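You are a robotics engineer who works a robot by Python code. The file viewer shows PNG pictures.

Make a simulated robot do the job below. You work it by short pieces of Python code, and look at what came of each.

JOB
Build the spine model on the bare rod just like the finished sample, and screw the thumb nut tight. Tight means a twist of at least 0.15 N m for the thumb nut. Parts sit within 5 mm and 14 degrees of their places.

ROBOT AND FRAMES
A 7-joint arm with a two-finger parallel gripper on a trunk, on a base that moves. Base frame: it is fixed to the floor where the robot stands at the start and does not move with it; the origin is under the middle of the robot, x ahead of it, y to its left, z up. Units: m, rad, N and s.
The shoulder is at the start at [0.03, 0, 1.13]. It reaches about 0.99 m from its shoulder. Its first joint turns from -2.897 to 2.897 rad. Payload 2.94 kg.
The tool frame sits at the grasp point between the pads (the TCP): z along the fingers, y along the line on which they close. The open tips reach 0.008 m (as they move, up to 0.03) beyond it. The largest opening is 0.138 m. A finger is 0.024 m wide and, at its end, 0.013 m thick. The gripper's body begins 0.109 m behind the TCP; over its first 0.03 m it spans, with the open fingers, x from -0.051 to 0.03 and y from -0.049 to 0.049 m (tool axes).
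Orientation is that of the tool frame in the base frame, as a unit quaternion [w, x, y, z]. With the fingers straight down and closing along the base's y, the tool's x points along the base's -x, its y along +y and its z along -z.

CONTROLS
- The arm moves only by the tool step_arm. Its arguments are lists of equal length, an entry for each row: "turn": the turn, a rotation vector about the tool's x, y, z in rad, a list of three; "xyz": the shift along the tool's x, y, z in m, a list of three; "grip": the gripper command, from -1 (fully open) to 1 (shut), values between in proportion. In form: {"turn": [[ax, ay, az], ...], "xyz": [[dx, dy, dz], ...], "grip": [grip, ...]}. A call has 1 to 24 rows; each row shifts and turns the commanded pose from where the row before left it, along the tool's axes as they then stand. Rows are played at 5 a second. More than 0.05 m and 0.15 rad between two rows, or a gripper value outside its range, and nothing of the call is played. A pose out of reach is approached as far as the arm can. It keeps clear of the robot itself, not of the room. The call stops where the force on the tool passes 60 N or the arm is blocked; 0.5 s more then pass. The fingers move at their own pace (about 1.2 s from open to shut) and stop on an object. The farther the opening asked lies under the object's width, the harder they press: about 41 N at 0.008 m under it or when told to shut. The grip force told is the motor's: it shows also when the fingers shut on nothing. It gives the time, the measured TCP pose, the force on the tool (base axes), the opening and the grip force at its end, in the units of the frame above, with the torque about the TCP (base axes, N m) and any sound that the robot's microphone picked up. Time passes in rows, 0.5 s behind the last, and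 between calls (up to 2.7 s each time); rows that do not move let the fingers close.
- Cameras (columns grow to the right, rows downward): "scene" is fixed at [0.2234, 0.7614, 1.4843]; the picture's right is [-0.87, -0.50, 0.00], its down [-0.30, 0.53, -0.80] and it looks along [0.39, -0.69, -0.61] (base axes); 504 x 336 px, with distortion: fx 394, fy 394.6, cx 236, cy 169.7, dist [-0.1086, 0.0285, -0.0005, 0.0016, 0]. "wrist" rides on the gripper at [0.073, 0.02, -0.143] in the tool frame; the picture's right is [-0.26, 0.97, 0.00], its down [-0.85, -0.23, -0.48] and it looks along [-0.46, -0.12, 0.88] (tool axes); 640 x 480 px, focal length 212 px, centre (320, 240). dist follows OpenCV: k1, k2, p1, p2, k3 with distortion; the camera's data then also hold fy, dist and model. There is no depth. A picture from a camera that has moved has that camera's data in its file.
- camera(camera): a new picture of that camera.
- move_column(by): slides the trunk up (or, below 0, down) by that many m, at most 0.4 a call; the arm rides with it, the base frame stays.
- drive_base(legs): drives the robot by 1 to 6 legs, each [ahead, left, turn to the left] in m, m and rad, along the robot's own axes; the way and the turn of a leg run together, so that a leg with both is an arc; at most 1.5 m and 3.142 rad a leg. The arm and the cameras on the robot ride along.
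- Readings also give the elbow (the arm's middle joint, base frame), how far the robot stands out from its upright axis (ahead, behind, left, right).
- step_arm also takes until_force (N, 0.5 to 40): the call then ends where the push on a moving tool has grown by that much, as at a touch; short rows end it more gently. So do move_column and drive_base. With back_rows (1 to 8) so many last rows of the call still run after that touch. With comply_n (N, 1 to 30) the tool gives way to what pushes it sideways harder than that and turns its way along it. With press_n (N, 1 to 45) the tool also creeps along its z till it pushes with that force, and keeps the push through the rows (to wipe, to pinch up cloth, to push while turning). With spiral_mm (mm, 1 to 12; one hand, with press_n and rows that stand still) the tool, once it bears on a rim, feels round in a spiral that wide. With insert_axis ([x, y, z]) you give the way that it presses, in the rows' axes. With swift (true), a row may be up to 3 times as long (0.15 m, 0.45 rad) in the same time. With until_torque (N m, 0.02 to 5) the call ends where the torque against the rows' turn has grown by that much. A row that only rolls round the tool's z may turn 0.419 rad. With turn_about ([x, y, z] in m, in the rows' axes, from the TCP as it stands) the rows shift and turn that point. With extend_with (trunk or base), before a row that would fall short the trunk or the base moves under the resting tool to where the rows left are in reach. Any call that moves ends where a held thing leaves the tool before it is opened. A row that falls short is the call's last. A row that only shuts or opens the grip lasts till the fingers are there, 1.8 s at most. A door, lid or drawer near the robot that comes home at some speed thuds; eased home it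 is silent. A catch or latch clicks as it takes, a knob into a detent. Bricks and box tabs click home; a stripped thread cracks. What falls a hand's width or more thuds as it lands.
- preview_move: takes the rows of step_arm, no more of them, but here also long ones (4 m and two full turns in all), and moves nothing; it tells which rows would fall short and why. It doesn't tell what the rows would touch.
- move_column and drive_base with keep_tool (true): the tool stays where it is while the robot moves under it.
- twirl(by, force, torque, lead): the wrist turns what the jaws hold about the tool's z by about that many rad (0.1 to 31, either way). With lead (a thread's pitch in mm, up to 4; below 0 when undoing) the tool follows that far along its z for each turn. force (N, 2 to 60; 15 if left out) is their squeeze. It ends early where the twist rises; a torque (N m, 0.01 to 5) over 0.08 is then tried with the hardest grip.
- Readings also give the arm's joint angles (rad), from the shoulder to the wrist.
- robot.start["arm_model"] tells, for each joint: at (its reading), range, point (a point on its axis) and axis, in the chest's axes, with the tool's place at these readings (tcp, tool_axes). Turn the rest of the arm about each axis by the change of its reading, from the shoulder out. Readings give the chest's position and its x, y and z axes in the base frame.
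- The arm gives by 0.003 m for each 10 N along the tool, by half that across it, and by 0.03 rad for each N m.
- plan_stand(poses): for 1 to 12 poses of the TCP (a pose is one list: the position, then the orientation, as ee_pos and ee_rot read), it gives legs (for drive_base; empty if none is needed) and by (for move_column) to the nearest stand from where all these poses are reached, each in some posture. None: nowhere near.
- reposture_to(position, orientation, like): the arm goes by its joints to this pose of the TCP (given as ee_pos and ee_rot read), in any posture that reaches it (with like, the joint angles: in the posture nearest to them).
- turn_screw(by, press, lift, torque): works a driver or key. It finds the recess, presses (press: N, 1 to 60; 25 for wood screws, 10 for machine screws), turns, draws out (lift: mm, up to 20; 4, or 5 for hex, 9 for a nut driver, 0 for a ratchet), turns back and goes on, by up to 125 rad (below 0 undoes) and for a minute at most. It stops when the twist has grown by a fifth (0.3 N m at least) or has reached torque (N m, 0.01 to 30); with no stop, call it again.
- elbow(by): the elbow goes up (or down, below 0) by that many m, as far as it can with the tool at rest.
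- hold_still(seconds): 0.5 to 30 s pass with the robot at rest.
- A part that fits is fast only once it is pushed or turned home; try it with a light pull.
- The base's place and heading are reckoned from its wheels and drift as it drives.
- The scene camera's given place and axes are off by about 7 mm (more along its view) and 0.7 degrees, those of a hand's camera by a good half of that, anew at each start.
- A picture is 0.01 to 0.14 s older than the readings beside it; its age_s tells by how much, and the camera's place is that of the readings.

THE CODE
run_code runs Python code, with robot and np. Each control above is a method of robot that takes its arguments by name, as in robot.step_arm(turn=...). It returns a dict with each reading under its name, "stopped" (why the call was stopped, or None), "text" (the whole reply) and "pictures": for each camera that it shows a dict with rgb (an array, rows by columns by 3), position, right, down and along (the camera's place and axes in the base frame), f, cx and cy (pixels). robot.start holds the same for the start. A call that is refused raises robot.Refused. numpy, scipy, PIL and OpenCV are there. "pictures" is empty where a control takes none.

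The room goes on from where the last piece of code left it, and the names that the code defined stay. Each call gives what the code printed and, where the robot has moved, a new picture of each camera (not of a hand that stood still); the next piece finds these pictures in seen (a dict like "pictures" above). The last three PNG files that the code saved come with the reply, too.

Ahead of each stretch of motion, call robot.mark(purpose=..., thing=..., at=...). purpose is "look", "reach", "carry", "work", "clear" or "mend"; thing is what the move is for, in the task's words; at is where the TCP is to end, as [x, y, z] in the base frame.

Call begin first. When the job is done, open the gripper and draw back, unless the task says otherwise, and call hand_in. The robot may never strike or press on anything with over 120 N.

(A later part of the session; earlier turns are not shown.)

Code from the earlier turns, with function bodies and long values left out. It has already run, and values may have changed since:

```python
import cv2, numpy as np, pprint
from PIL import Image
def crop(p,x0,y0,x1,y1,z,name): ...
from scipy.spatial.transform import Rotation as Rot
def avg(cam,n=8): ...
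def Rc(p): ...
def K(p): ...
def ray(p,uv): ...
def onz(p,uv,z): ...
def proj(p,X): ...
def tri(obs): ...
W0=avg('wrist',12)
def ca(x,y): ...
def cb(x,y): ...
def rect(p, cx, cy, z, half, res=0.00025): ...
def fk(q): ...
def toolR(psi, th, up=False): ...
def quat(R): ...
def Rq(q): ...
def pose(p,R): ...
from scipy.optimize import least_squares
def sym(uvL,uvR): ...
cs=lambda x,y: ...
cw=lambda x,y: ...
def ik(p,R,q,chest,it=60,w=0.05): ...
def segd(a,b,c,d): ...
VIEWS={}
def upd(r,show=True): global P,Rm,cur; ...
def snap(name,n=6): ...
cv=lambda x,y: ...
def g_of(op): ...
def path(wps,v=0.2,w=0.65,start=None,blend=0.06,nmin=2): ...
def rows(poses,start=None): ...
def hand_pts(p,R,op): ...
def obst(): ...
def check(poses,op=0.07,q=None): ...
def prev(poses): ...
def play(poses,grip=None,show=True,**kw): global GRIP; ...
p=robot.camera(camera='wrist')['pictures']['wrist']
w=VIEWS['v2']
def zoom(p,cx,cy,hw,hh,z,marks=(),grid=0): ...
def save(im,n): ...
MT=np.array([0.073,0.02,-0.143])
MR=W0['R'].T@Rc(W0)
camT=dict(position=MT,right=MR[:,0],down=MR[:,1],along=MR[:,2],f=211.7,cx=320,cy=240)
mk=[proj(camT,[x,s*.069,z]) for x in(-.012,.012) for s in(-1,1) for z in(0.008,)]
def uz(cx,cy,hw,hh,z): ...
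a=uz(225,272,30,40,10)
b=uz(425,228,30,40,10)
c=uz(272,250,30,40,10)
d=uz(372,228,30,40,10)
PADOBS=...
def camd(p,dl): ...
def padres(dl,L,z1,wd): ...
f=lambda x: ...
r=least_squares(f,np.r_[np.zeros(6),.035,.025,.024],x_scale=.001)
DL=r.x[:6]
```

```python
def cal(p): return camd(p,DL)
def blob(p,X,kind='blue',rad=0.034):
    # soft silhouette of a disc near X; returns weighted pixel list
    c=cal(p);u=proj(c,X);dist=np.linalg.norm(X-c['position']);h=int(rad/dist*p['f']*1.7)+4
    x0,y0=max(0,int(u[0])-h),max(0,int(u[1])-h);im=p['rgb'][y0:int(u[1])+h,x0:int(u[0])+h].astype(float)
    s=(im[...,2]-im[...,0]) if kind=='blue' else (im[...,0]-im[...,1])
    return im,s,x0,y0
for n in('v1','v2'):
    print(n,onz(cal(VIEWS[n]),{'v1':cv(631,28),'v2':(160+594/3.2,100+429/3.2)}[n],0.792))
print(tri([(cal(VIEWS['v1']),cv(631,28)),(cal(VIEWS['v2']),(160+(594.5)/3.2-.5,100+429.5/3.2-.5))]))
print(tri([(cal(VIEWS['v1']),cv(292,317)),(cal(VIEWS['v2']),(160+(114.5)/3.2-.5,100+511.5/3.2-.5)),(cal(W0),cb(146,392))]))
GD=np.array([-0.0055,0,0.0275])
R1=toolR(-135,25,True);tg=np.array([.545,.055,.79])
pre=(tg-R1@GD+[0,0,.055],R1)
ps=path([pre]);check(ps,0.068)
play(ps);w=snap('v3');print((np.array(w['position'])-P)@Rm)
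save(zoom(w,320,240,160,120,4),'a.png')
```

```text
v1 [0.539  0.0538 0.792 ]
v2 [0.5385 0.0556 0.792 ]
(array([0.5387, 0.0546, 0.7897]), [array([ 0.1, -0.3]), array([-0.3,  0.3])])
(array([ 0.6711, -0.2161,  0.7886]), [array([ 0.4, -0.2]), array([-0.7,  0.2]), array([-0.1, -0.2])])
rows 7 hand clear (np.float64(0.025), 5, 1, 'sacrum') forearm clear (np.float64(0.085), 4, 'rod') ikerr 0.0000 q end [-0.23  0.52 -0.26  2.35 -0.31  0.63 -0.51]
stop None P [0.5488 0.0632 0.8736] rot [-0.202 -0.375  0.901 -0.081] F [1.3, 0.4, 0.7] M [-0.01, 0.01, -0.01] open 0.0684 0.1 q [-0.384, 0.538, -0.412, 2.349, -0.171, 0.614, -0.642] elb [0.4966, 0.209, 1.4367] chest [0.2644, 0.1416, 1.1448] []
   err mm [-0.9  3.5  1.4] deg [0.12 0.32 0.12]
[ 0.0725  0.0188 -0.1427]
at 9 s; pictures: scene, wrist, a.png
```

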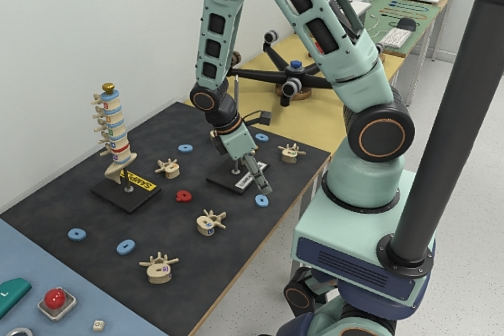

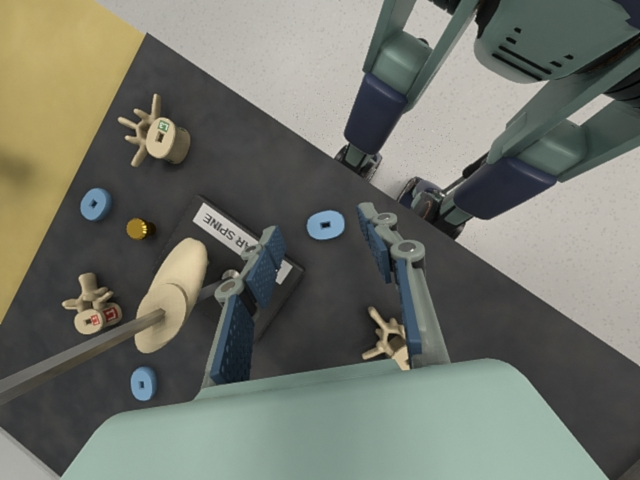

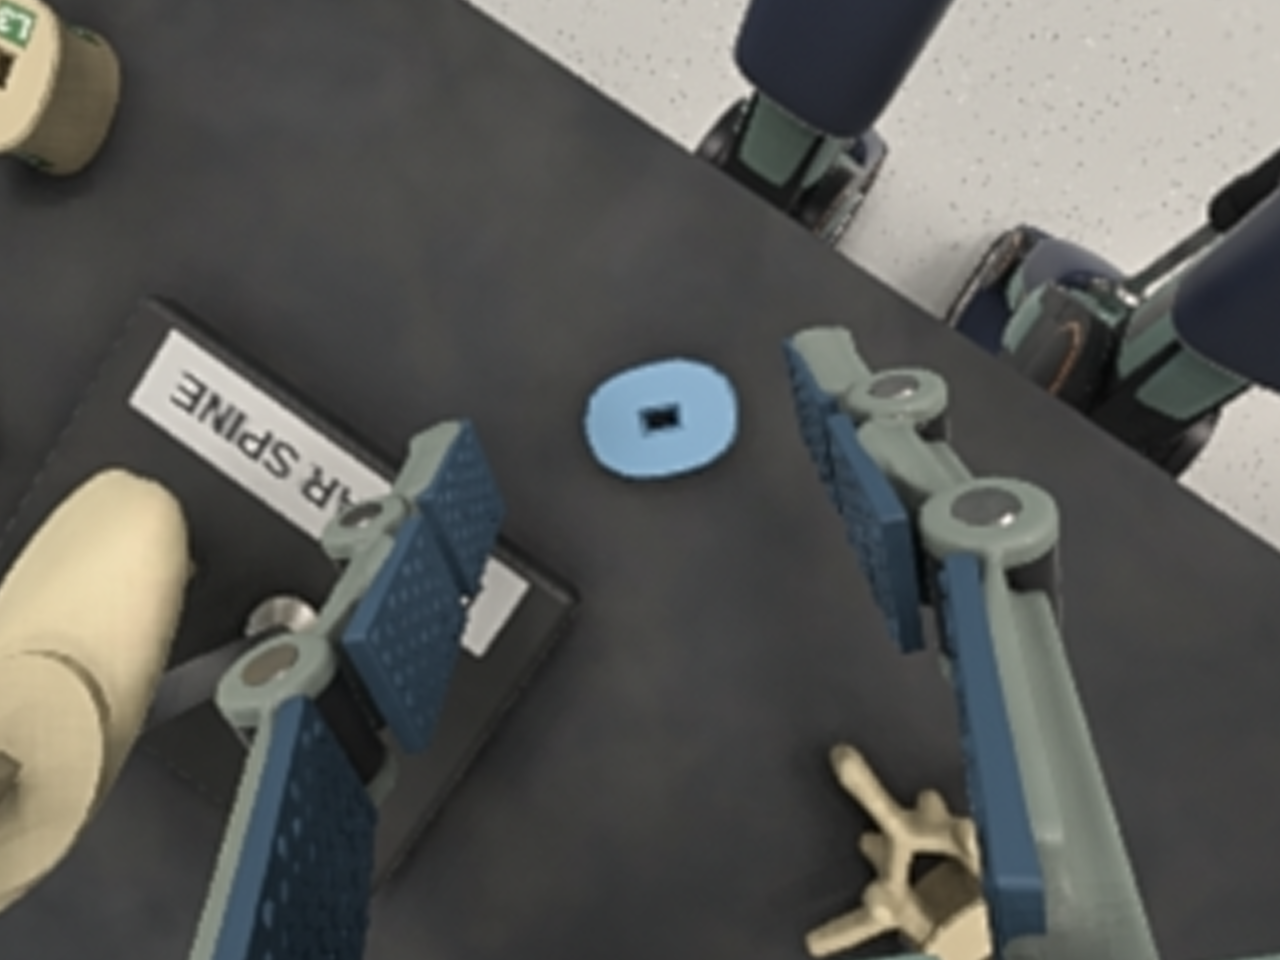

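```python
def slot(p,uv,rad):
    # centroid of the dark slot near uv (rad: search radius px)
    z=8;u=np.array(uv,float)
    for it in range(4):
        c=zoom(p,u[0],u[1],rad+1,rad+1,z).astype(float);g=c.max(2)
        yy,xx=np.mgrid[:g.shape[0],:g.shape[1]];dx=xx/z-(rad+1);dy=yy/z-(rad+1);m=np.hypot(dx,dy)<rad
        hi=np.percentile(g[m],70);lo=g[m].min();wt=np.clip(((hi-g)/(hi-lo)-.25)/.4,0,1)*m
        n,lab=cv2.connectedComponents((wt>0).astype(np.uint8));k=max(range(1,n),key=lambda i:(wt*(lab==i)).sum());wt=wt*(lab==k)
        u=u+[(wt*dx).sum()/wt.sum(),(wt*dy).sum()/wt.sum()]
    return u
VIEWS['v0']=W0
OBS=[]
def add(v,name,uv,rad=None,sd=.4):
    if rad: uv=slot(VIEWS[v],uv,rad)
    OBS.append((v,name,np.array(uv,float),sd))
c2=lambda x,y:(160+(x+.5)/3.2-.5,100+(y+.5)/3.2-.5)
for n,uv in dict(dA=(957,424),dB=(954,303),dC=(389,507),dD=(146,392)).items(): add('v0',n,cb(*uv),2.8)
add('v0','L5',cb(1074,167));add('v0','L3',cb(205,262));add('v0','nut',cb(249,370));add('v0','corner',cb(20,152),sd=.8)
for n,uv in dict(dA=(1119,356),dB=(1101,209),dC=(561,456),dD=(292,317),dE=(631,28),L3=(315,145),L4=(903,86),L5=(1204,26),L2=(712,396)).items(): add('v1',n,cv(*uv),3)
add('v1','nut',cv(387,286));add('v1','corner',cv(115,27),sd=.8);add('v1','lab1',cv(440,171));add('v1','lab2',cv(637,127));add('v1','lab3',cv(447,207));add('v1','lab4',cv(641,168))
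for n,uv in dict(dD=(114,511),dE=(594,429),L3=(231,348),L5=(1158,768),red=(641,778)).items(): add('v2',n,c2(*uv),4)
add('v2','nut',c2(219,537));add('v2','corner',c2(143,151),sd=.8);add('v2','lab2',c2(553,526));add('v2','lab4',c2(537,571))
for n,uv,rd in [('dE',(325,224.5),8),('dD',(95,203.5),5),('dC',(142,384),5),('L3',(160.5,138),6)]: add('v3',n,uv,rd)
c3=lambda x,y:(160+x/4,120+y/4)
add('v3','lab1',c3(173,328));add('v3','lab3',c3(130,403));add('v3','lab2',c3(529,583));add('v3','lab4',c3(478,657));add('v3','nut',(136,229));add('v3','corner',(146.5,32.5),sd=.8)
def showobs(v,cx,cy,hw,hh,z): return zoom(VIEWS[v],cx,cy,hw,hh,z,[o[2] for o in OBS if o[0]==v])
save(showobs('v3',200,220,150,190,3.5),'a.png');save(showobs('v2',365,265,185,130,3.5),'b.png')
def BA(use_ee=False,sp=.0007,sr=.002,show=True):
    names=sorted({o[1] for o in OBS});vs=sorted({o[0] for o in OBS})
    base={}
    for v in vs:
        p=dict(VIEWS[v])
        if use_ee: p['position']=p['P']+p['R']@MT;p['right'],p['down'],p['along']=(p['R']@MR).T
        base[v]=p
    names=[n for n in names if sum(o[1]==n for o in OBS)>1]
    X0=[tri([(cal(base[o[0]]),o[2]) for o in OBS if o[1]==n])[0] for n in names]
    ob=[o for o in OBS if o[1] in names]
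    def f(x):
        dl=x[:6];dv=x[9:9+6*len(vs)].reshape(-1,6);X=x[9+6*len(vs):].reshape(-1,3)
        cams={v:camd(camd(base[v],dv[i]),dl) for i,v in enumerate(vs)}
        e=[]
        for o in ob:
            c=cams[o[0]];Y=(X[names.index(o[1])]-c['position'])@Rc(c);e.append((Y[:2]/Y[2]*211.7+[320,240]-o[2])/o[3])
        dz=[X[names.index(n)][2] for n in names if n in('dA','dB','dC','dD','dE')]
        return np.r_[np.concatenate(e),padres(dl,*x[6:9])/1.,dl[:3]/.004,dl[3:]/.007,(x[8]-.024)/.001,(dv[:,:3]/sp).ravel(),(dv[:,3:]/sr).ravel(),(dz-np.mean(dz))/.001]
    r=least_squares(f,np.r_[DL,.033,.028,.0225,np.zeros(6*len(vs)),np.ravel(X0)],x_scale=.001,loss='soft_l1')
    x=r.x;X=dict(zip(names,x[9+6*len(vs):].reshape(-1,3)));dv=dict(zip(vs,x[9:9+6*len(vs)].reshape(-1,6)))
    if show:
        print('cost',r.cost,'DL',x[:9],'rms',np.sqrt(np.mean(r.fun[:2*len(ob)]**2)))
        for v in vs:print(v,(dv[v]*1000).round(1))
        print({n:X[n].round(4).tolist() for n in X})
        print([(o[0],o[1],(r.fun[2*i:2*i+2]*o[3]).round(1).tolist()) for i,o in enumerate(ob) if np.abs(r.fun[2*i:2*i+2]).max()>2])
    return x[:6],X,dv
_=BA(True);dl,XW,dv=BA(False)
```

```text
cost 20.686217656180297 DL [ 0.0014 -0.0034  0.0035  0.0024 -0.0022  0.0004  0.0334  0.0281  0.0226] rms 0.42195275799959653
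v0 [-0.3 -0.2 -0.   0.6 -0.6  0.8]
v1 [ 0.  -0.1  0.4  0.3 -0.6 -1.5]
v2 [ 0.5  0.4 -0.1 -1.   3.1  0.5]
v3 [-0.3 -0.1 -0.5  0.1 -1.1 -0.3]
{'L3': [0.5513, -0.158, 0.8055], 'L5': [0.6207, 0.3749, 0.8079], 'corner': [0.4531, -0.2592, 0.7794], 'dA': [0.8704, 0.3832, 0.7883], 'dB': [0.7397, 0.3522, 0.7884], 'dC': [0.8501, -0.0465, 0.7884], 'dD': [0.6719, -0.2182, 0.7886], 'dE': [0.5381, 0.0527, 0.7884], 'lab1': [0.5907, -0.0834, 0.7959], 'lab2': [0.5961, 0.0465, 0.8014], 'lab3': [0.6173, -0.0851, 0.7949], 'lab4': [0.6226, 0.0451, 0.8015], 'nut': [0.6628, -0.1413, 0.7989]}
[]
cost 19.435285259840768 DL [ 0.0017 -0.0033  0.0035  0.0029 -0.0041  0.0007  0.0334  0.0281  0.0225] rms 0.4275511095984491
v0 [-0.1 -0.1  0.1  0.3 -0.4  1.8]
v1 [ 0.1 -0.2  0.3  0.3 -0.2 -1.3]
v2 [-0.3  0.1 -0.3 -0.5 -0.5 -0.5]
v3 [ 0.2  0.1 -0.1 -0.1  0.5  0. ]
{'L3': [0.552, -0.1585, 0.8037], 'L5': [0.6235, 0.3766, 0.8049], 'corner': [0.4531, -0.2598, 0.7775], 'dA': [0.873, 0.3831, 0.7864], 'dB': [0.742, 0.3524, 0.7865], 'dC': [0.8522, -0.0474, 0.7866], 'dD': [0.6728, -0.2192, 0.7868], 'dE': [0.5393, 0.053, 0.7866], 'lab1': [0.5917, -0.0837, 0.7941], 'lab2': [0.5975, 0.0466, 0.7992], 'lab3': [0.6184, -0.0855, 0.7931], 'lab4': [0.6242, 0.0452, 0.7994], 'nut': [0.6639, -0.142, 0.7971]}
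[]
at 9 s; pictures: a.png, b.png
```

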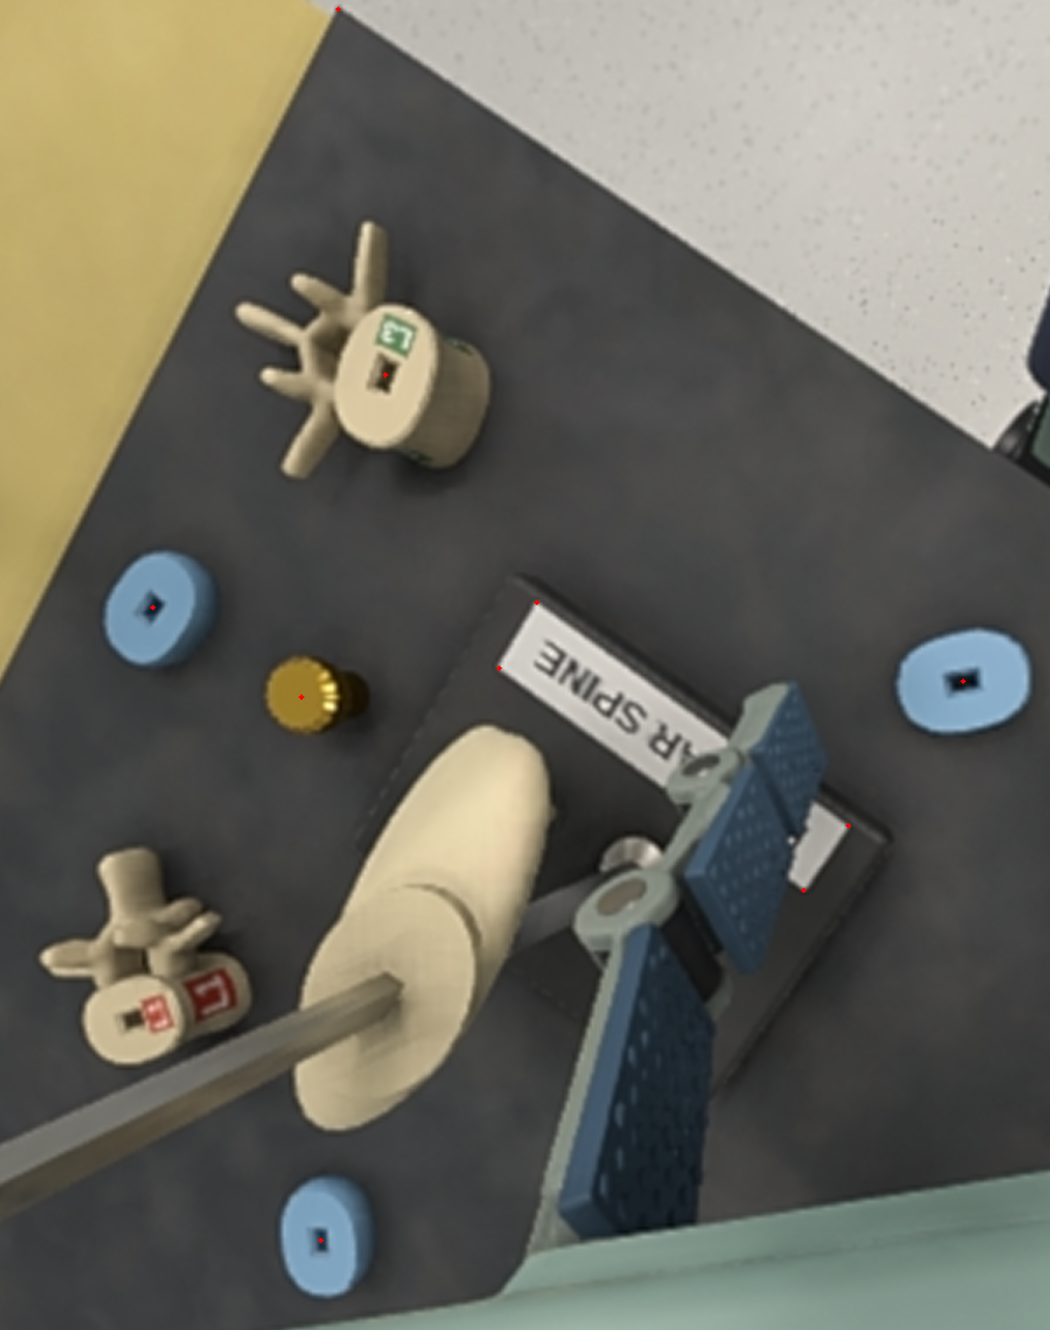

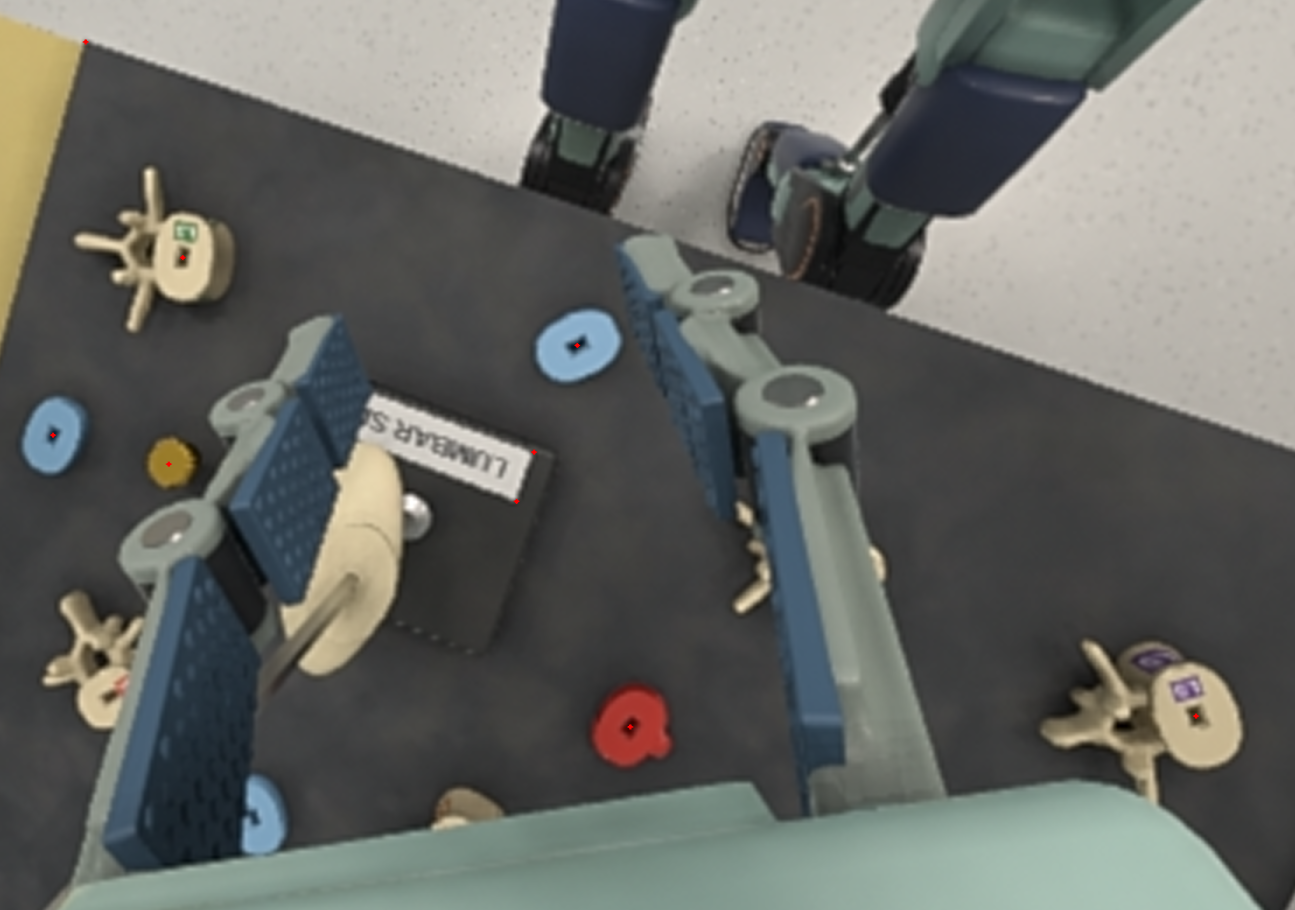

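```python
DL=dl.copy()
def outline(p,X,kind,half=.04,res=.0002,thr=None):
    im=rect(p,X[0],X[1],X[2],half,res).astype(float)
    s={'blue':im[...,2]-im[...,0],'red':im[...,0]-im[...,1],'bright':im.max(2)}[kind]
    n=s.shape[0];yy,xx=np.mgrid[:n,:n];rr=np.hypot(yy-n/2,xx-n/2)*res
    hi=np.median(s[(rr>.008)&(rr<.013)]);t=hi*(thr or .5)
    m=(s>t).astype(np.uint8)
    cs,_=cv2.findContours(m,cv2.RETR_EXTERNAL,cv2.CHAIN_APPROX_NONE)
    c=max([c for c in cs],key=lambda c:cv2.contourArea(c)*(cv2.pointPolygonTest(c,(n/2,n/2),False)>=0))[:,0].astype(float)
    return np.c_[X[0]+half-c[:,1]*res,X[1]+half-c[:,0]*res],im
def sefit(pts,n0=None,ab=None,a0=None):
    c=pts.mean(0);ev,V=np.linalg.eigh(np.cov((pts-c).T));an=np.arctan2(V[1,1],V[0,1]) if a0 is None else a0
    def f(x):
        d=pts-x[:2];u=d@[np.cos(x[2]),np.sin(x[2])];v=d@[-np.sin(x[2]),np.cos(x[2])]
        a,b=ab if ab else x[3:5];n=n0 or x[5]
        k=(np.abs(u/a)**n+np.abs(v/b)**n)**(1/n);return np.hypot(u,v)*(1-1/k)/.0003
    r=least_squares(f,np.r_[c,an,.022,.017,2.4],x_scale=[.001,.001,.05,.001,.001,.1],loss='cauchy');x=r.x
    return x,np.median(np.abs(r.fun))*.3
for v,ns in (('v3',['dE','dD','dC']),('v2',['dE','dD']),('v1',['dA','dB','dC','dD','dE'])):
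    for n in ns:
        pts,im=outline(cal(VIEWS[v]),XW[n],'blue',thr=.75);x,e=sefit(pts)
        print(v,n,x[:2],'ang %.1f size %.1f x %.1f n %.2f err %.2f'%((np.degrees(x[2])+90)%180-90,x[3]*2e3,x[4]*2e3,x[5],e))
save(np.hstack([rect(cal(VIEWS['v3']),*XW['dE'],.03,.0001),rect(cal(VIEWS['v3']),*XW['L3'],.06,.0002)]),'a.png')
```

```text
v3 dE [0.5396 0.0529] ang -47.5 size 41.6 x 30.3 n 2.43 err 0.09
v3 dD [ 0.6734 -0.22  ] ang -12.0 size 43.1 x 31.0 n 2.32 err 0.14
v3 dC [ 0.8515 -0.0484] ang 27.9 size 45.3 x 31.2 n 2.44 err 0.22
v2 dE [0.5388 0.0534] ang -47.1 size 41.3 x 30.3 n 2.38 err 0.10
v2 dD [ 0.672  -0.2184] ang -13.1 size 42.1 x 29.9 n 2.37 err 0.16
v1 dA [0.8653 0.3816] ang 72.2 size -31.8 x -25.8 n 1.89 err 0.55
v1 dB [0.7428 0.352 ] ang 74.0 size 43.3 x 30.8 n 2.35 err 0.24
v1 dC [ 0.8512 -0.0479] ang 29.9 size 44.7 x 30.0 n 2.09 err 0.19
v1 dD [ 0.6723 -0.2189] ang -13.0 size 42.3 x 29.4 n 2.36 err 0.17
v1 dE [0.5396 0.0532] ang -47.1 size 42.1 x 30.9 n 2.21 err 0.12
at 9 s; pictures: a.png
```

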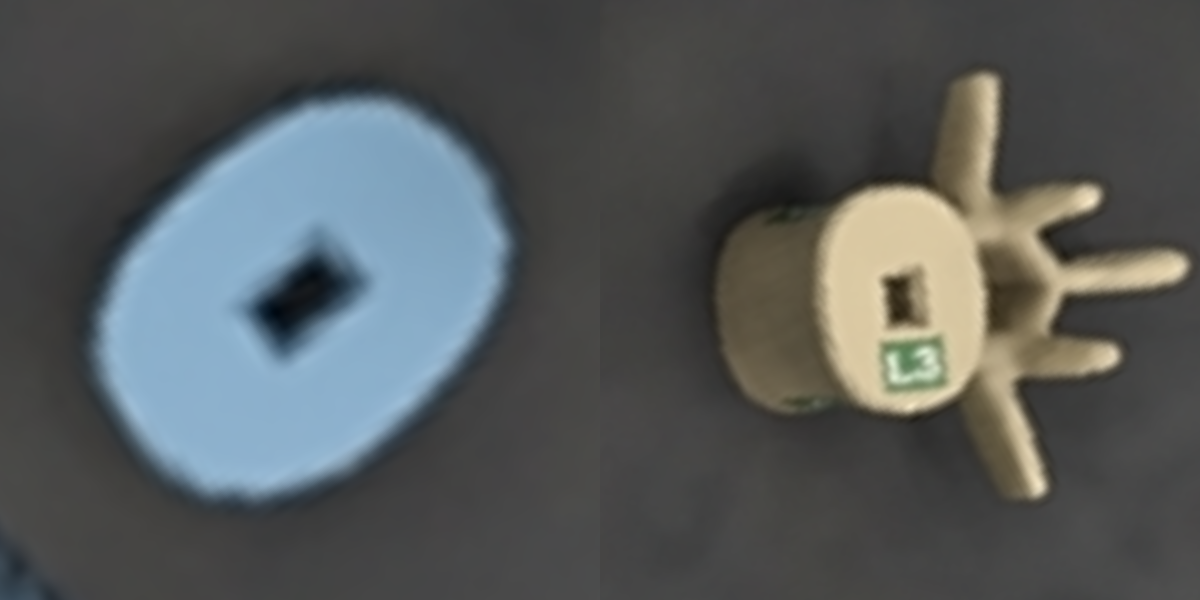

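```python
def sync(name=None,n=5):
    global P,Rm
    p=avg('wrist',n if name else 1)
    p['P']=np.array(cur['ee_pos']);p['R']=Rq(cur['ee_rot'])
    U,_,Vt=np.linalg.svd(Rc(p)@MR.T);Rm=U@Vt;P=np.array(p['position'])-Rm@MT
    p['Pc']=P.copy();p['Rc']=Rm.copy()
    if name: VIEWS[name]=p
    return p
def go(wps,grip=None,name=None,op=0.06,chk=True,**kw):
    pk={k:kw.pop(k) for k in('v','w','blend') if k in kw}
    ps=path(wps,**pk)
    if chk: check(ps,op)
    r=play(ps,grip,show=False,**kw);p=sync(name);rep(ps[-1]);return p
def rep(t=None):
    r=cur;print('stop',r['stopped'],'| Pc',P,'ee-Pc',((np.array(r['ee_pos'])-P)*1e3).round(1),'F',r['contact_force'],'M',r['moment'],'open',r['opening'],r['grip_force'],'\n   q',r['joint angles'],'elb',r['elbow'],'chest',r['chest position'],[l for l in r['text'].split('\n') if any(k in l for k in('sound','heard','thud','click'))])
    if t is not None: print('   err mm',((P-t[0])*1000).round(1),'deg',np.degrees(Rot.from_matrix(Rm@t[1].T).as_rotvec()).round(2))
def line(d,n): return [(P+np.array(d)*(i+1)/n,Rm.copy()) for i in range(n)]
sync();GD=np.array([-0.0062,0,0.0284]);R1=toolR(-137.4,25,True);tg=np.array([.5395,.053,.7825])
w=go([(tg-R1@GD+[0,0,.008],R1)],g_of(.06),'v4',v=.12)
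save(zoom(w,325,232,70,50,8,[proj(camd(camT,DL),GD)]),'a.png')
u=slot(w,proj(cal(w),XW['dE']),9);add('v4','dE',u);print(onz(cal(w),u,.7866),tri([(cal(VIEWS[o[0]]),o[2]) for o in OBS if o[1]=='dE']))
```

```text
rows 5 hand clear (np.float64(0.025), 4, 3, 'sacrum') forearm clear (np.float64(0.079), 4, 'rod') ikerr 0.0000 q end [-0.27  0.7  -0.32  2.33 -0.2   0.48 -0.56]
stop None | Pc [0.5449 0.0556 0.8189] ee-Pc [0.3 0.9 1.8] F [-0.2, -0.6, -0.2] M [-0.02, 0.0, -0.04] open 0.0605 0.0 
   q [-0.328, 0.705, -0.37, 2.33, -0.129, 0.468, -0.621] elb [0.5436, 0.2116, 1.3995] chest [0.2644, 0.1416, 1.1447] []
   err mm [ 0.7 -1.7  0.1] deg [-0.05  0.03  0.05]
[0.5387 0.0525 0.7866] (array([0.5389, 0.0529, 0.7892]), [array([ 0.1, -0.1]), array([-0.2,  0.1]), array([ 0.2, -0.4]), array([-0. ,  0.5])])
at 10 s; pictures: scene, wrist, a.png
```

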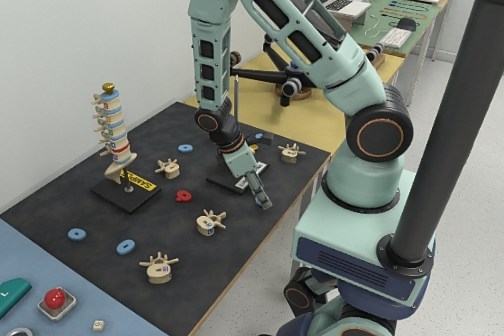

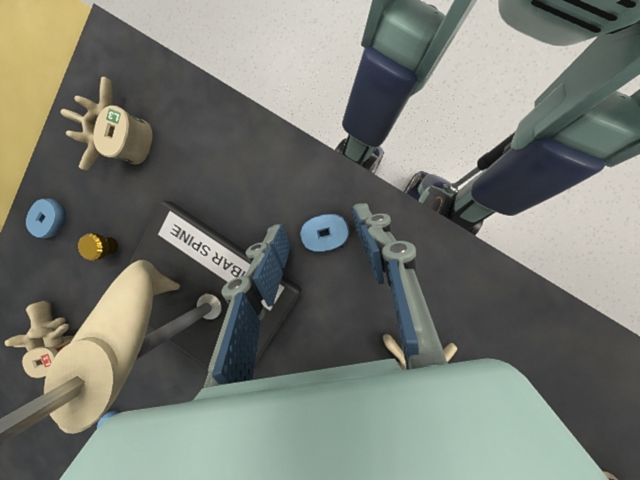

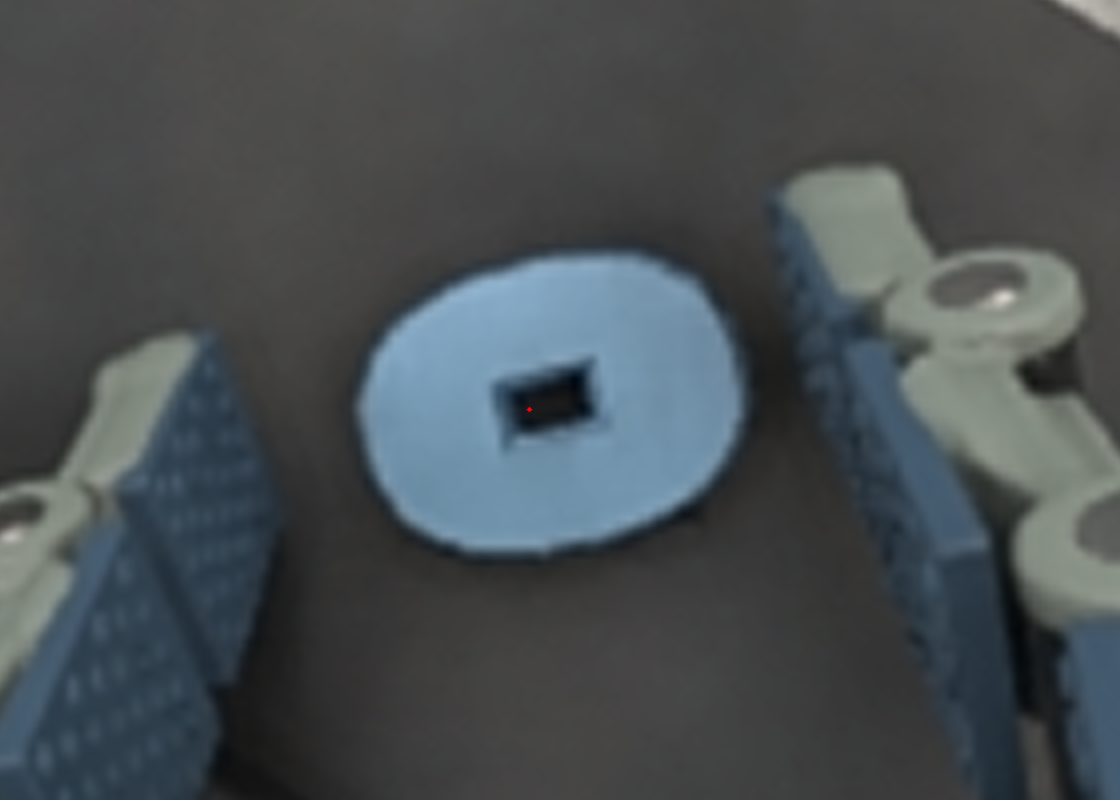

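```python
tg=np.array([.5387,.0525,.7825]);d=(tg-Rm@GD)-P;print(d)
ps=[(P+[d[0],d[1],-.003],Rm.copy())]+[(P+[d[0],d[1],-.003-.0015*i],Rm.copy()) for i in range(1,9)]
ps.append((ps[-1][0]+[0,0,.0025],Rm.copy()))
r=play(ps,show=False,until_force=3,back_rows=1);print(r['text']);w=sync('v5');rep()
print('lowest corner',P+Rm@[-.0112,0,.0285])
save(zoom(w,325,232,70,50,8,[proj(camd(camT,DL),GD)]),'a.png')
```

```text
[-0.0015  0.0012 -0.0081]
time_s: 12.2
ee_pos: [0.5398, 0.0576, 0.8131]
ee_rot: [-0.201, -0.356, 0.909, -0.081]
contact_force: [0.7, 0.8, 0.6]
moment: [0.0, -0.01, -0.05]
opening: 0.0605
grip_force: 0.0
joint angles: [-0.328, 0.721, -0.365, 2.339, -0.126, 0.447, -0.614]
elbow: [0.5498, 0.2153, 1.3962]
joints allow a turn about the tool's z of: [4.887, -3.316]
a touch in row 6; it went on from row 10
trunk travel left (down, up): [-0.365, 0.089]
robot x, y, heading: [0.2659, 0.1396, -0.001]
stands out: [0.409, 0.283, 0.283, 0.283]
chest position: [0.2644, 0.1416, 1.1447]
chest axes: [[1.0, -0.0017, 0.0001], [0.0017, 1.0, 0.0], [-0.0001, 0.0, 1.0]]
stops so far: 1
stop None | Pc [0.5414 0.058  0.8133] ee-Pc [-1.6 -0.4 -0.2] F [0.7, 0.8, 0.6] M [0.0, -0.01, -0.05] open 0.0605 0.0 
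   q [-0.328, 0.721, -0.365, 2.339, -0.126, 0.447, -0.614] elb [0.5498, 0.2153, 1.3962] chest [0.2644, 0.1416, 1.1447] []
lowest corner [0.5401 0.0567 0.7827]
at 12 s; pictures: scene, wrist, a.png
```

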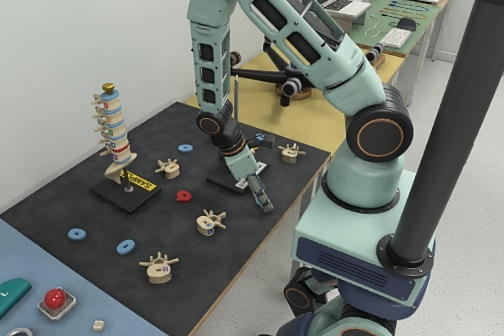

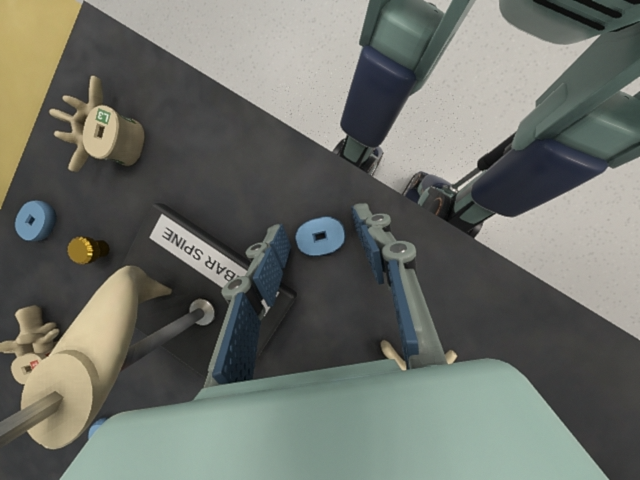

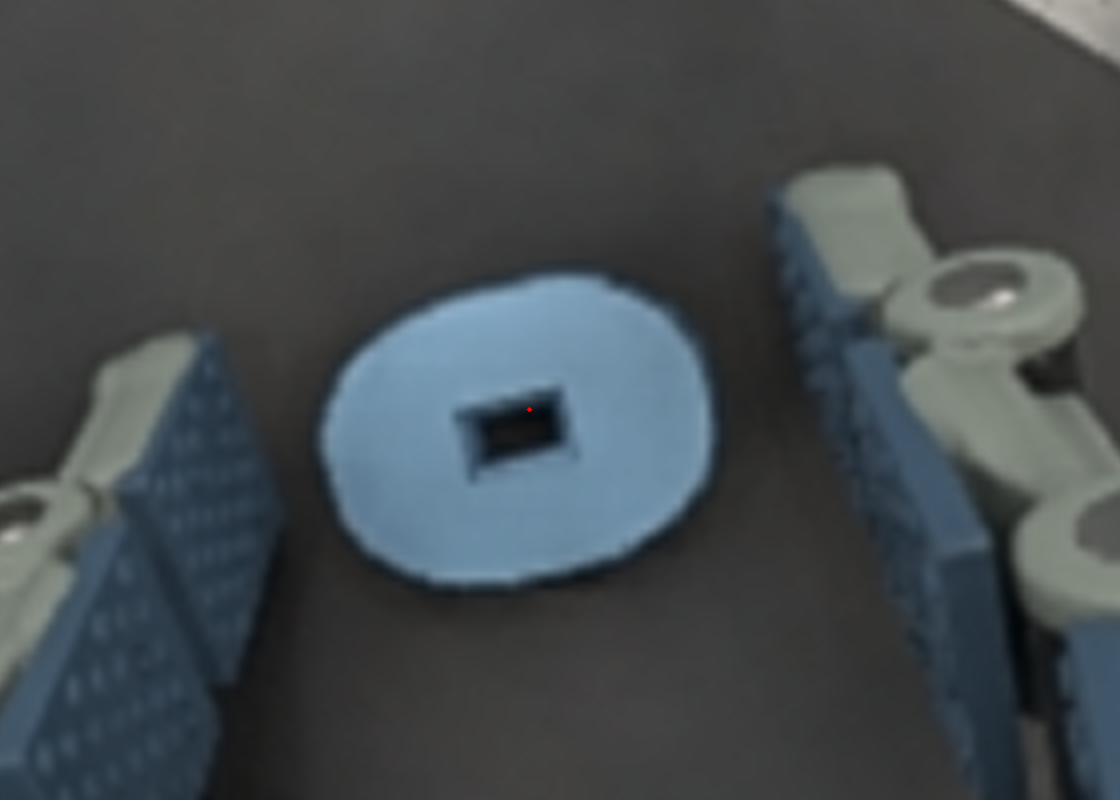

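```python
hv=np.array([np.cos(np.radians(-137.4)),np.sin(np.radians(-137.4)),0])
ps=line(-hv*.0015,1);ps=ps+[ps[-1]]*2
r=play(ps,[g_of(.052),g_of(.039),g_of(.039)],show=False);w=sync('v6');rep()
save(zoom(w,325,232,70,50,8,[proj(camd(camT,DL),GD)]),'a.png')
```

```text
stop None | Pc [0.5419 0.0596 0.812 ] ee-Pc [ 0.4 -1.3  2.2] F [-0.3, 0.8, -0.5] M [-0.01, -0.04, 0.02] open 0.0446 23.7 
   q [-0.33, 0.721, -0.363, 2.334, -0.126, 0.452, -0.613] elb [0.5488, 0.2152, 1.3941] chest [0.2645, 0.1416, 1.1447] []
at 14 s; pictures: scene, wrist, a.png
```

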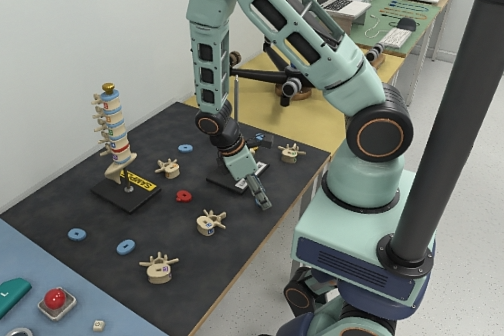

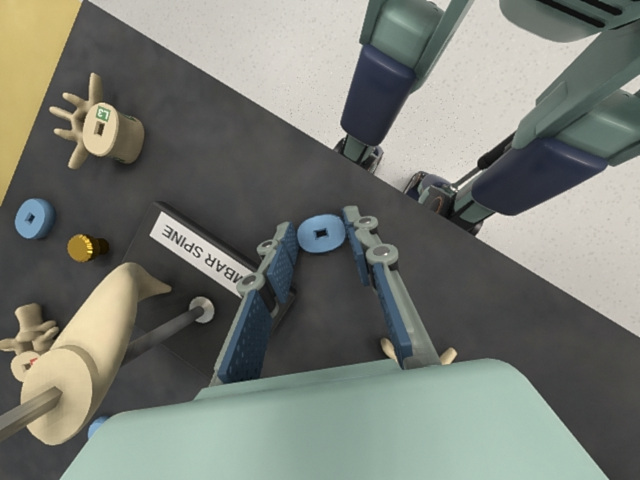

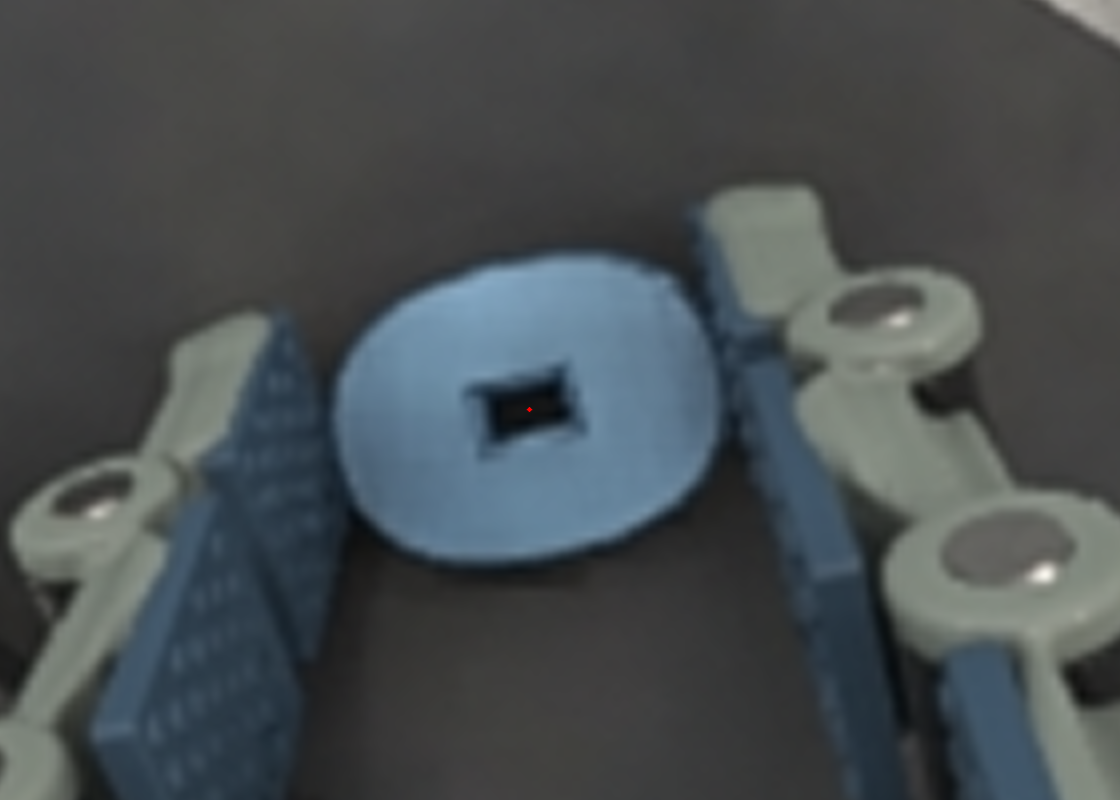

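```python
X,e=tri([(cal(VIEWS['v1']),(330+378/9-.45,185+320/9-.45)),(cal(VIEWS['v3']),(50+385/3.5,30+992/3.5)),(cal(VIEWS['v2']),(180+348/3.5,135+586/3.5))]);print('rod at sacrum',X,e)
c=cal(VIEWS['v1']);v=ray(c,(330+668/9-.45,185+875/9-.45));t=((X-c['position'])[:2]@v[:2])/(v[:2]@v[:2]);print('tip',c['position']+t*v)
RODP=X[:2].copy();PSI=-92.5
RR=toolR(PSI,25,True)
tgt=np.r_[RODP+[0.001,.028],1.115]
wps=[(P+[0,0.003,.08],Rm.copy()),(np.array([.575,.075,1.06]),toolR(-115,25,True)),(tgt-RR@GD,RR)]
ps=path(wps);check(ps,.045);prev(ps)
```

```text
rod at sacrum [ 0.6515 -0.0065  0.8968] [array([-0.5, -0.6]), array([-0.9,  1.7]), array([0.2, 0.2])]
tip [ 0.6516 -0.0071  1.0889]
rows 12 hand clear (np.float64(0.019), 9, 0, 'rod') forearm clear (np.float64(0.08), 0, 'rod') ikerr 0.0000 q end [-0.22 -0.01 -0.21  2.01 -0.47  1.2  -1.34]
every row is in reach
at 14 s; pictures: scene, wrist
```

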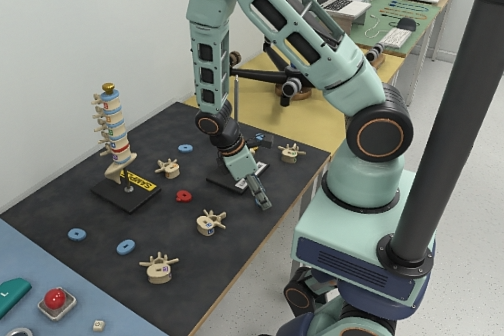

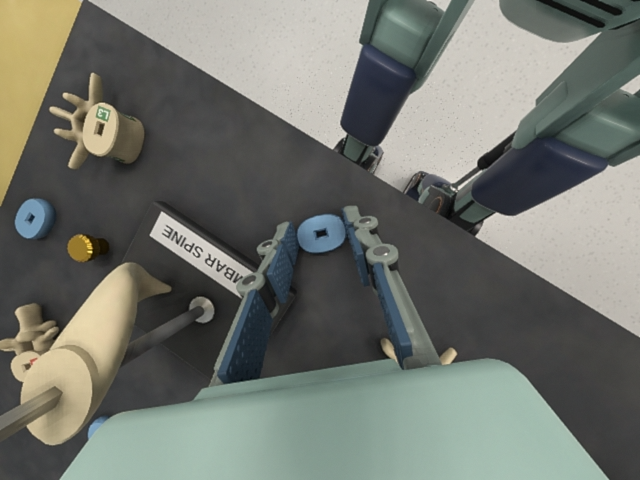

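```python
robot.mark(purpose='carry',thing='first blue disc',at=[0.652,0.0,0.95])
tgt=np.r_[RODP+[0.001,.028],1.112]
wps=[(P+[-0.003,0.003,.08],Rm.copy()),(np.array([.575,.085,1.09]),toolR(-115,25,True)),(tgt-RR@GD,RR)]
w=go(wps,None,'v7',op=.045)
save(zoom(w,322,222,70,55,8,[proj(camd(camT,DL),GD),(*proj(cal(w),np.r_[RODP,1.089]),(0,255,0))]),'a.png')
```

```text
rows 13 hand clear (np.float64(0.023), 10, 0, 'rod') forearm clear (np.float64(0.08), 0, 'rod') ikerr 0.0000 q end [-0.21 -0.01 -0.21  2.02 -0.47  1.19 -1.33]
stop None | Pc [0.6543 0.0294 1.1416] ee-Pc [ 0.  -2.7  1.2] F [-0.1, -0.1, 0.2] M [-0.01, -0.01, 0.04] open 0.0446 20.6 
   q [-0.45, -0.005, -0.443, 2.009, -0.473, 1.203, -1.34] elb [0.3288, 0.1419, 1.5017] chest [0.2645, 0.1416, 1.1447] []
   err mm [1.5 1.5 1.2] deg [0.06 0.45 0.14]
at 17 s; pictures: scene, wrist, a.png
```

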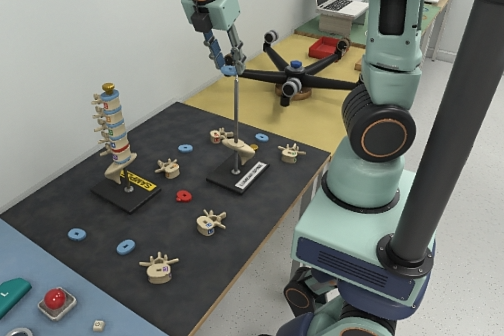

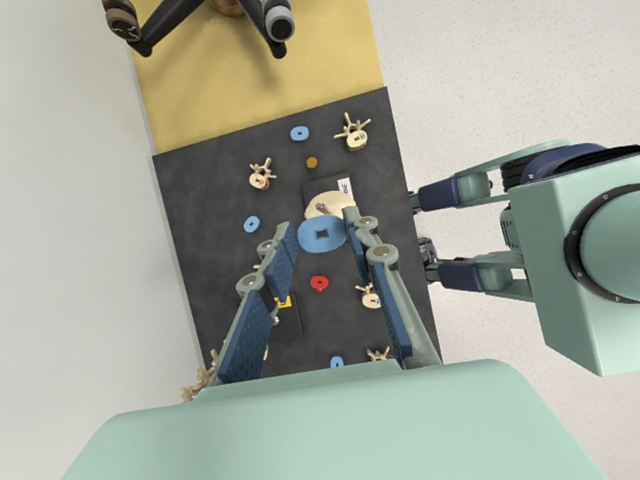

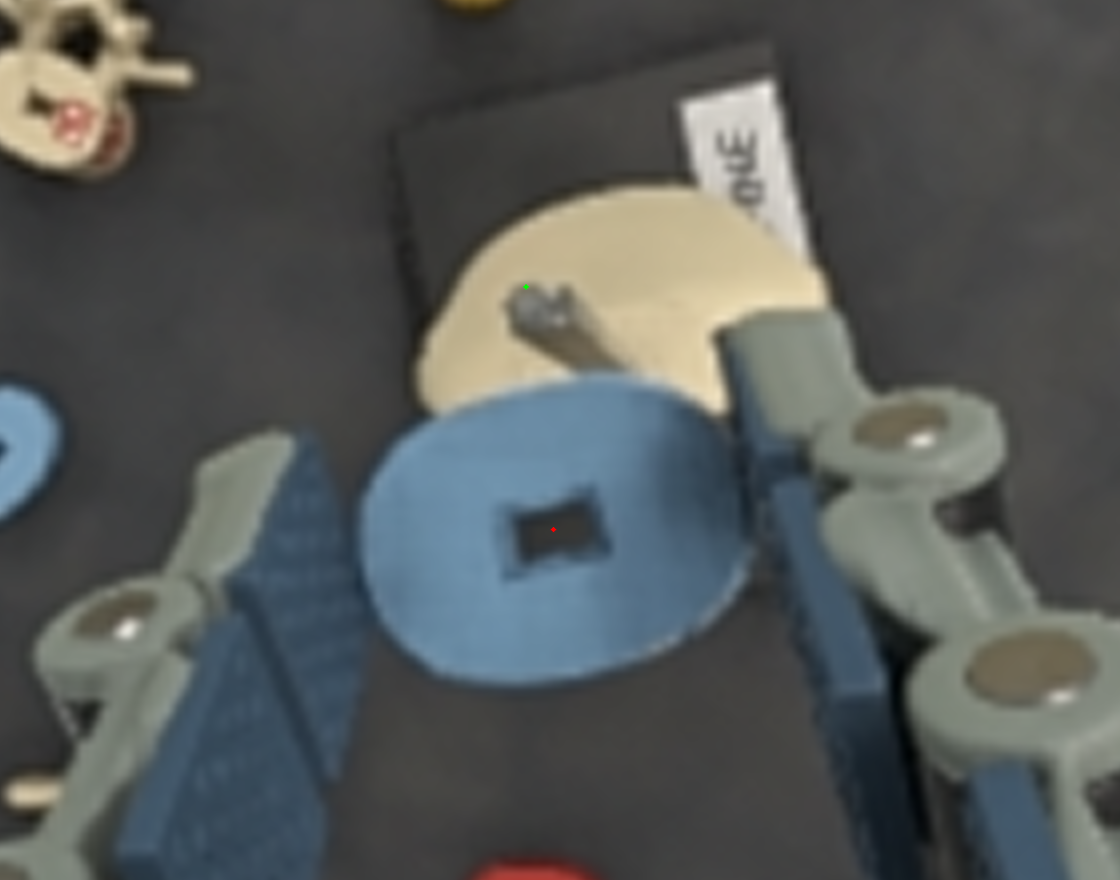

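```python
u7=uz(322,222,70,55,8);c=cal(w)
tipuv=u7(529,305)
print('tri',tri([(c,tipuv),(cal(VIEWS['v1']),(330+668/9-.45,185+875/9-.45))]))
TIP=onz(c,tipuv,1.089);Gw=P+Rm@GD;print('TIP',TIP,'G',Gw)
top=onz(c,u7(551,533),Gw[2]+.0045);print('slot top',top,'corners',onz(c,[u7(492,510),u7(597,485),u7(613,555),u7(503,582)],Gw[2]+.0045)-top,'thru',onz(c,[u7(513,514),u7(586,497),u7(600,550),u7(522,567)],Gw[2])-top)
pts,im=outline(c,top,'blue',thr=.6);m=np.abs(pts[:,0]-top[0])<.016;x,e=sefit(pts[m],2.4,(.0222,.0162),0);print(x,np.degrees(x[2]),e)
save(np.hstack([rect(c,*top,.03,.0001),rect(c,*(TIP-[0,0,.012]),.015,.00005)]),'a.png')
```

```text
tri (array([ 0.6524, -0.0056,  1.0873]), [array([-0.8, -1. ]), array([ 0.9, -0.6])])
TIP [ 0.6517 -0.0042  1.089 ] G [0.6538 0.023  1.1132]
slot top [0.6536 0.0233 1.1177] corners [[ 0.0055 -0.0041  0.    ]
 [-0.0062 -0.0036  0.    ]
 [-0.0058  0.0041  0.    ]
 [ 0.0065  0.0037  0.    ]] thru [[ 0.004  -0.0031 -0.0045]
 [-0.0043 -0.0027 -0.0045]
 [-0.0042  0.0033 -0.0045]
 [ 0.0046  0.0028 -0.0045]]
[0.6519 0.0222 0.0882 0.022  0.017  2.4   ] 5.055541685248945 0.48313046132177023
at 17 s; pictures: a.png
```

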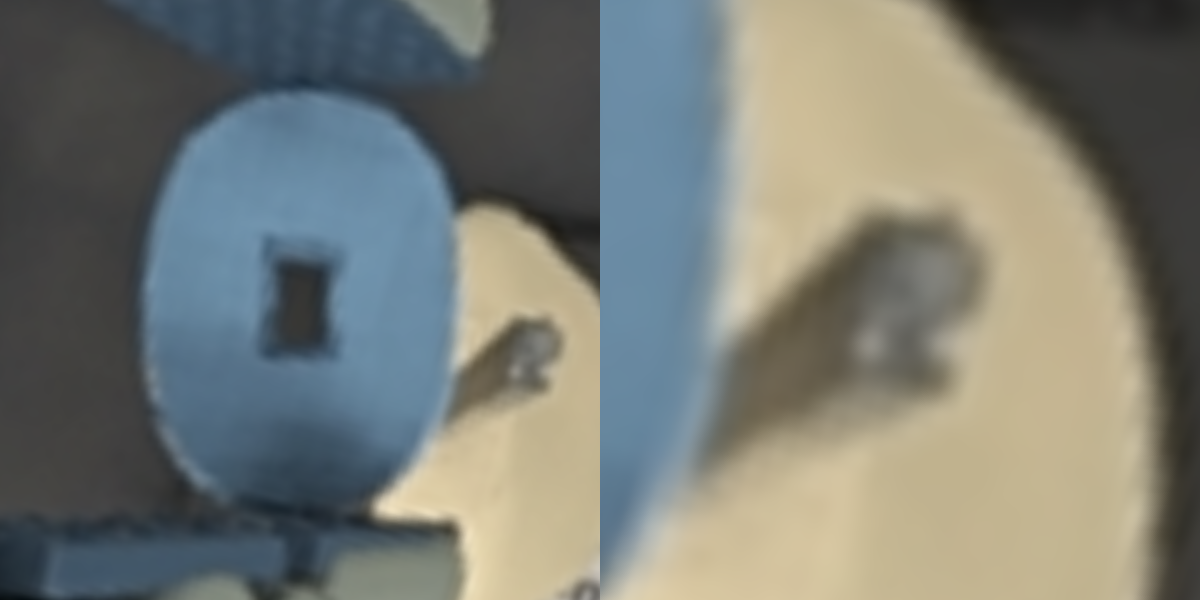

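```python
HT=(top-P)@Rm   # slot top centre in tool axes
def aim(tip,dz): return np.r_[tip[:2],tip[2]+dz]-Rm@HT
w=go([(aim(TIP,.009+.005),Rm.copy())],None,'v8',op=.045,v=.06,chk=False)
c=cal(w);top=P+Rm@HT;print(top)
save(np.hstack([zoom(w,321,233,15,15,20,[proj(c,top),(*proj(c,TIP),(0,255,0))]),rect(c,*top,.012,.00004)]),'a.png')
S=avg('scene',8);save(zoom(S,236,72,30,25,16),'b.png')
```

```text
stop None | Pc [ 0.6513 -0.0004  1.1276] ee-Pc [ 1.1 -0.8  0.7] F [0.5, -0.2, 0.0] M [-0.02, 0.01, 0.01] open 0.0446 20.9 
   q [-0.405, 0.009, -0.48, 2.04, -0.482, 1.129, -1.391] elb [0.3315, 0.1407, 1.5028] chest [0.2644, 0.1416, 1.1447] []
   err mm [-1.  -2.2  0.7] deg [-0.02 -0.05  0.02]
[ 0.6506 -0.0064  1.1038]
at 18 s; pictures: scene, wrist, a.png, b.png
```

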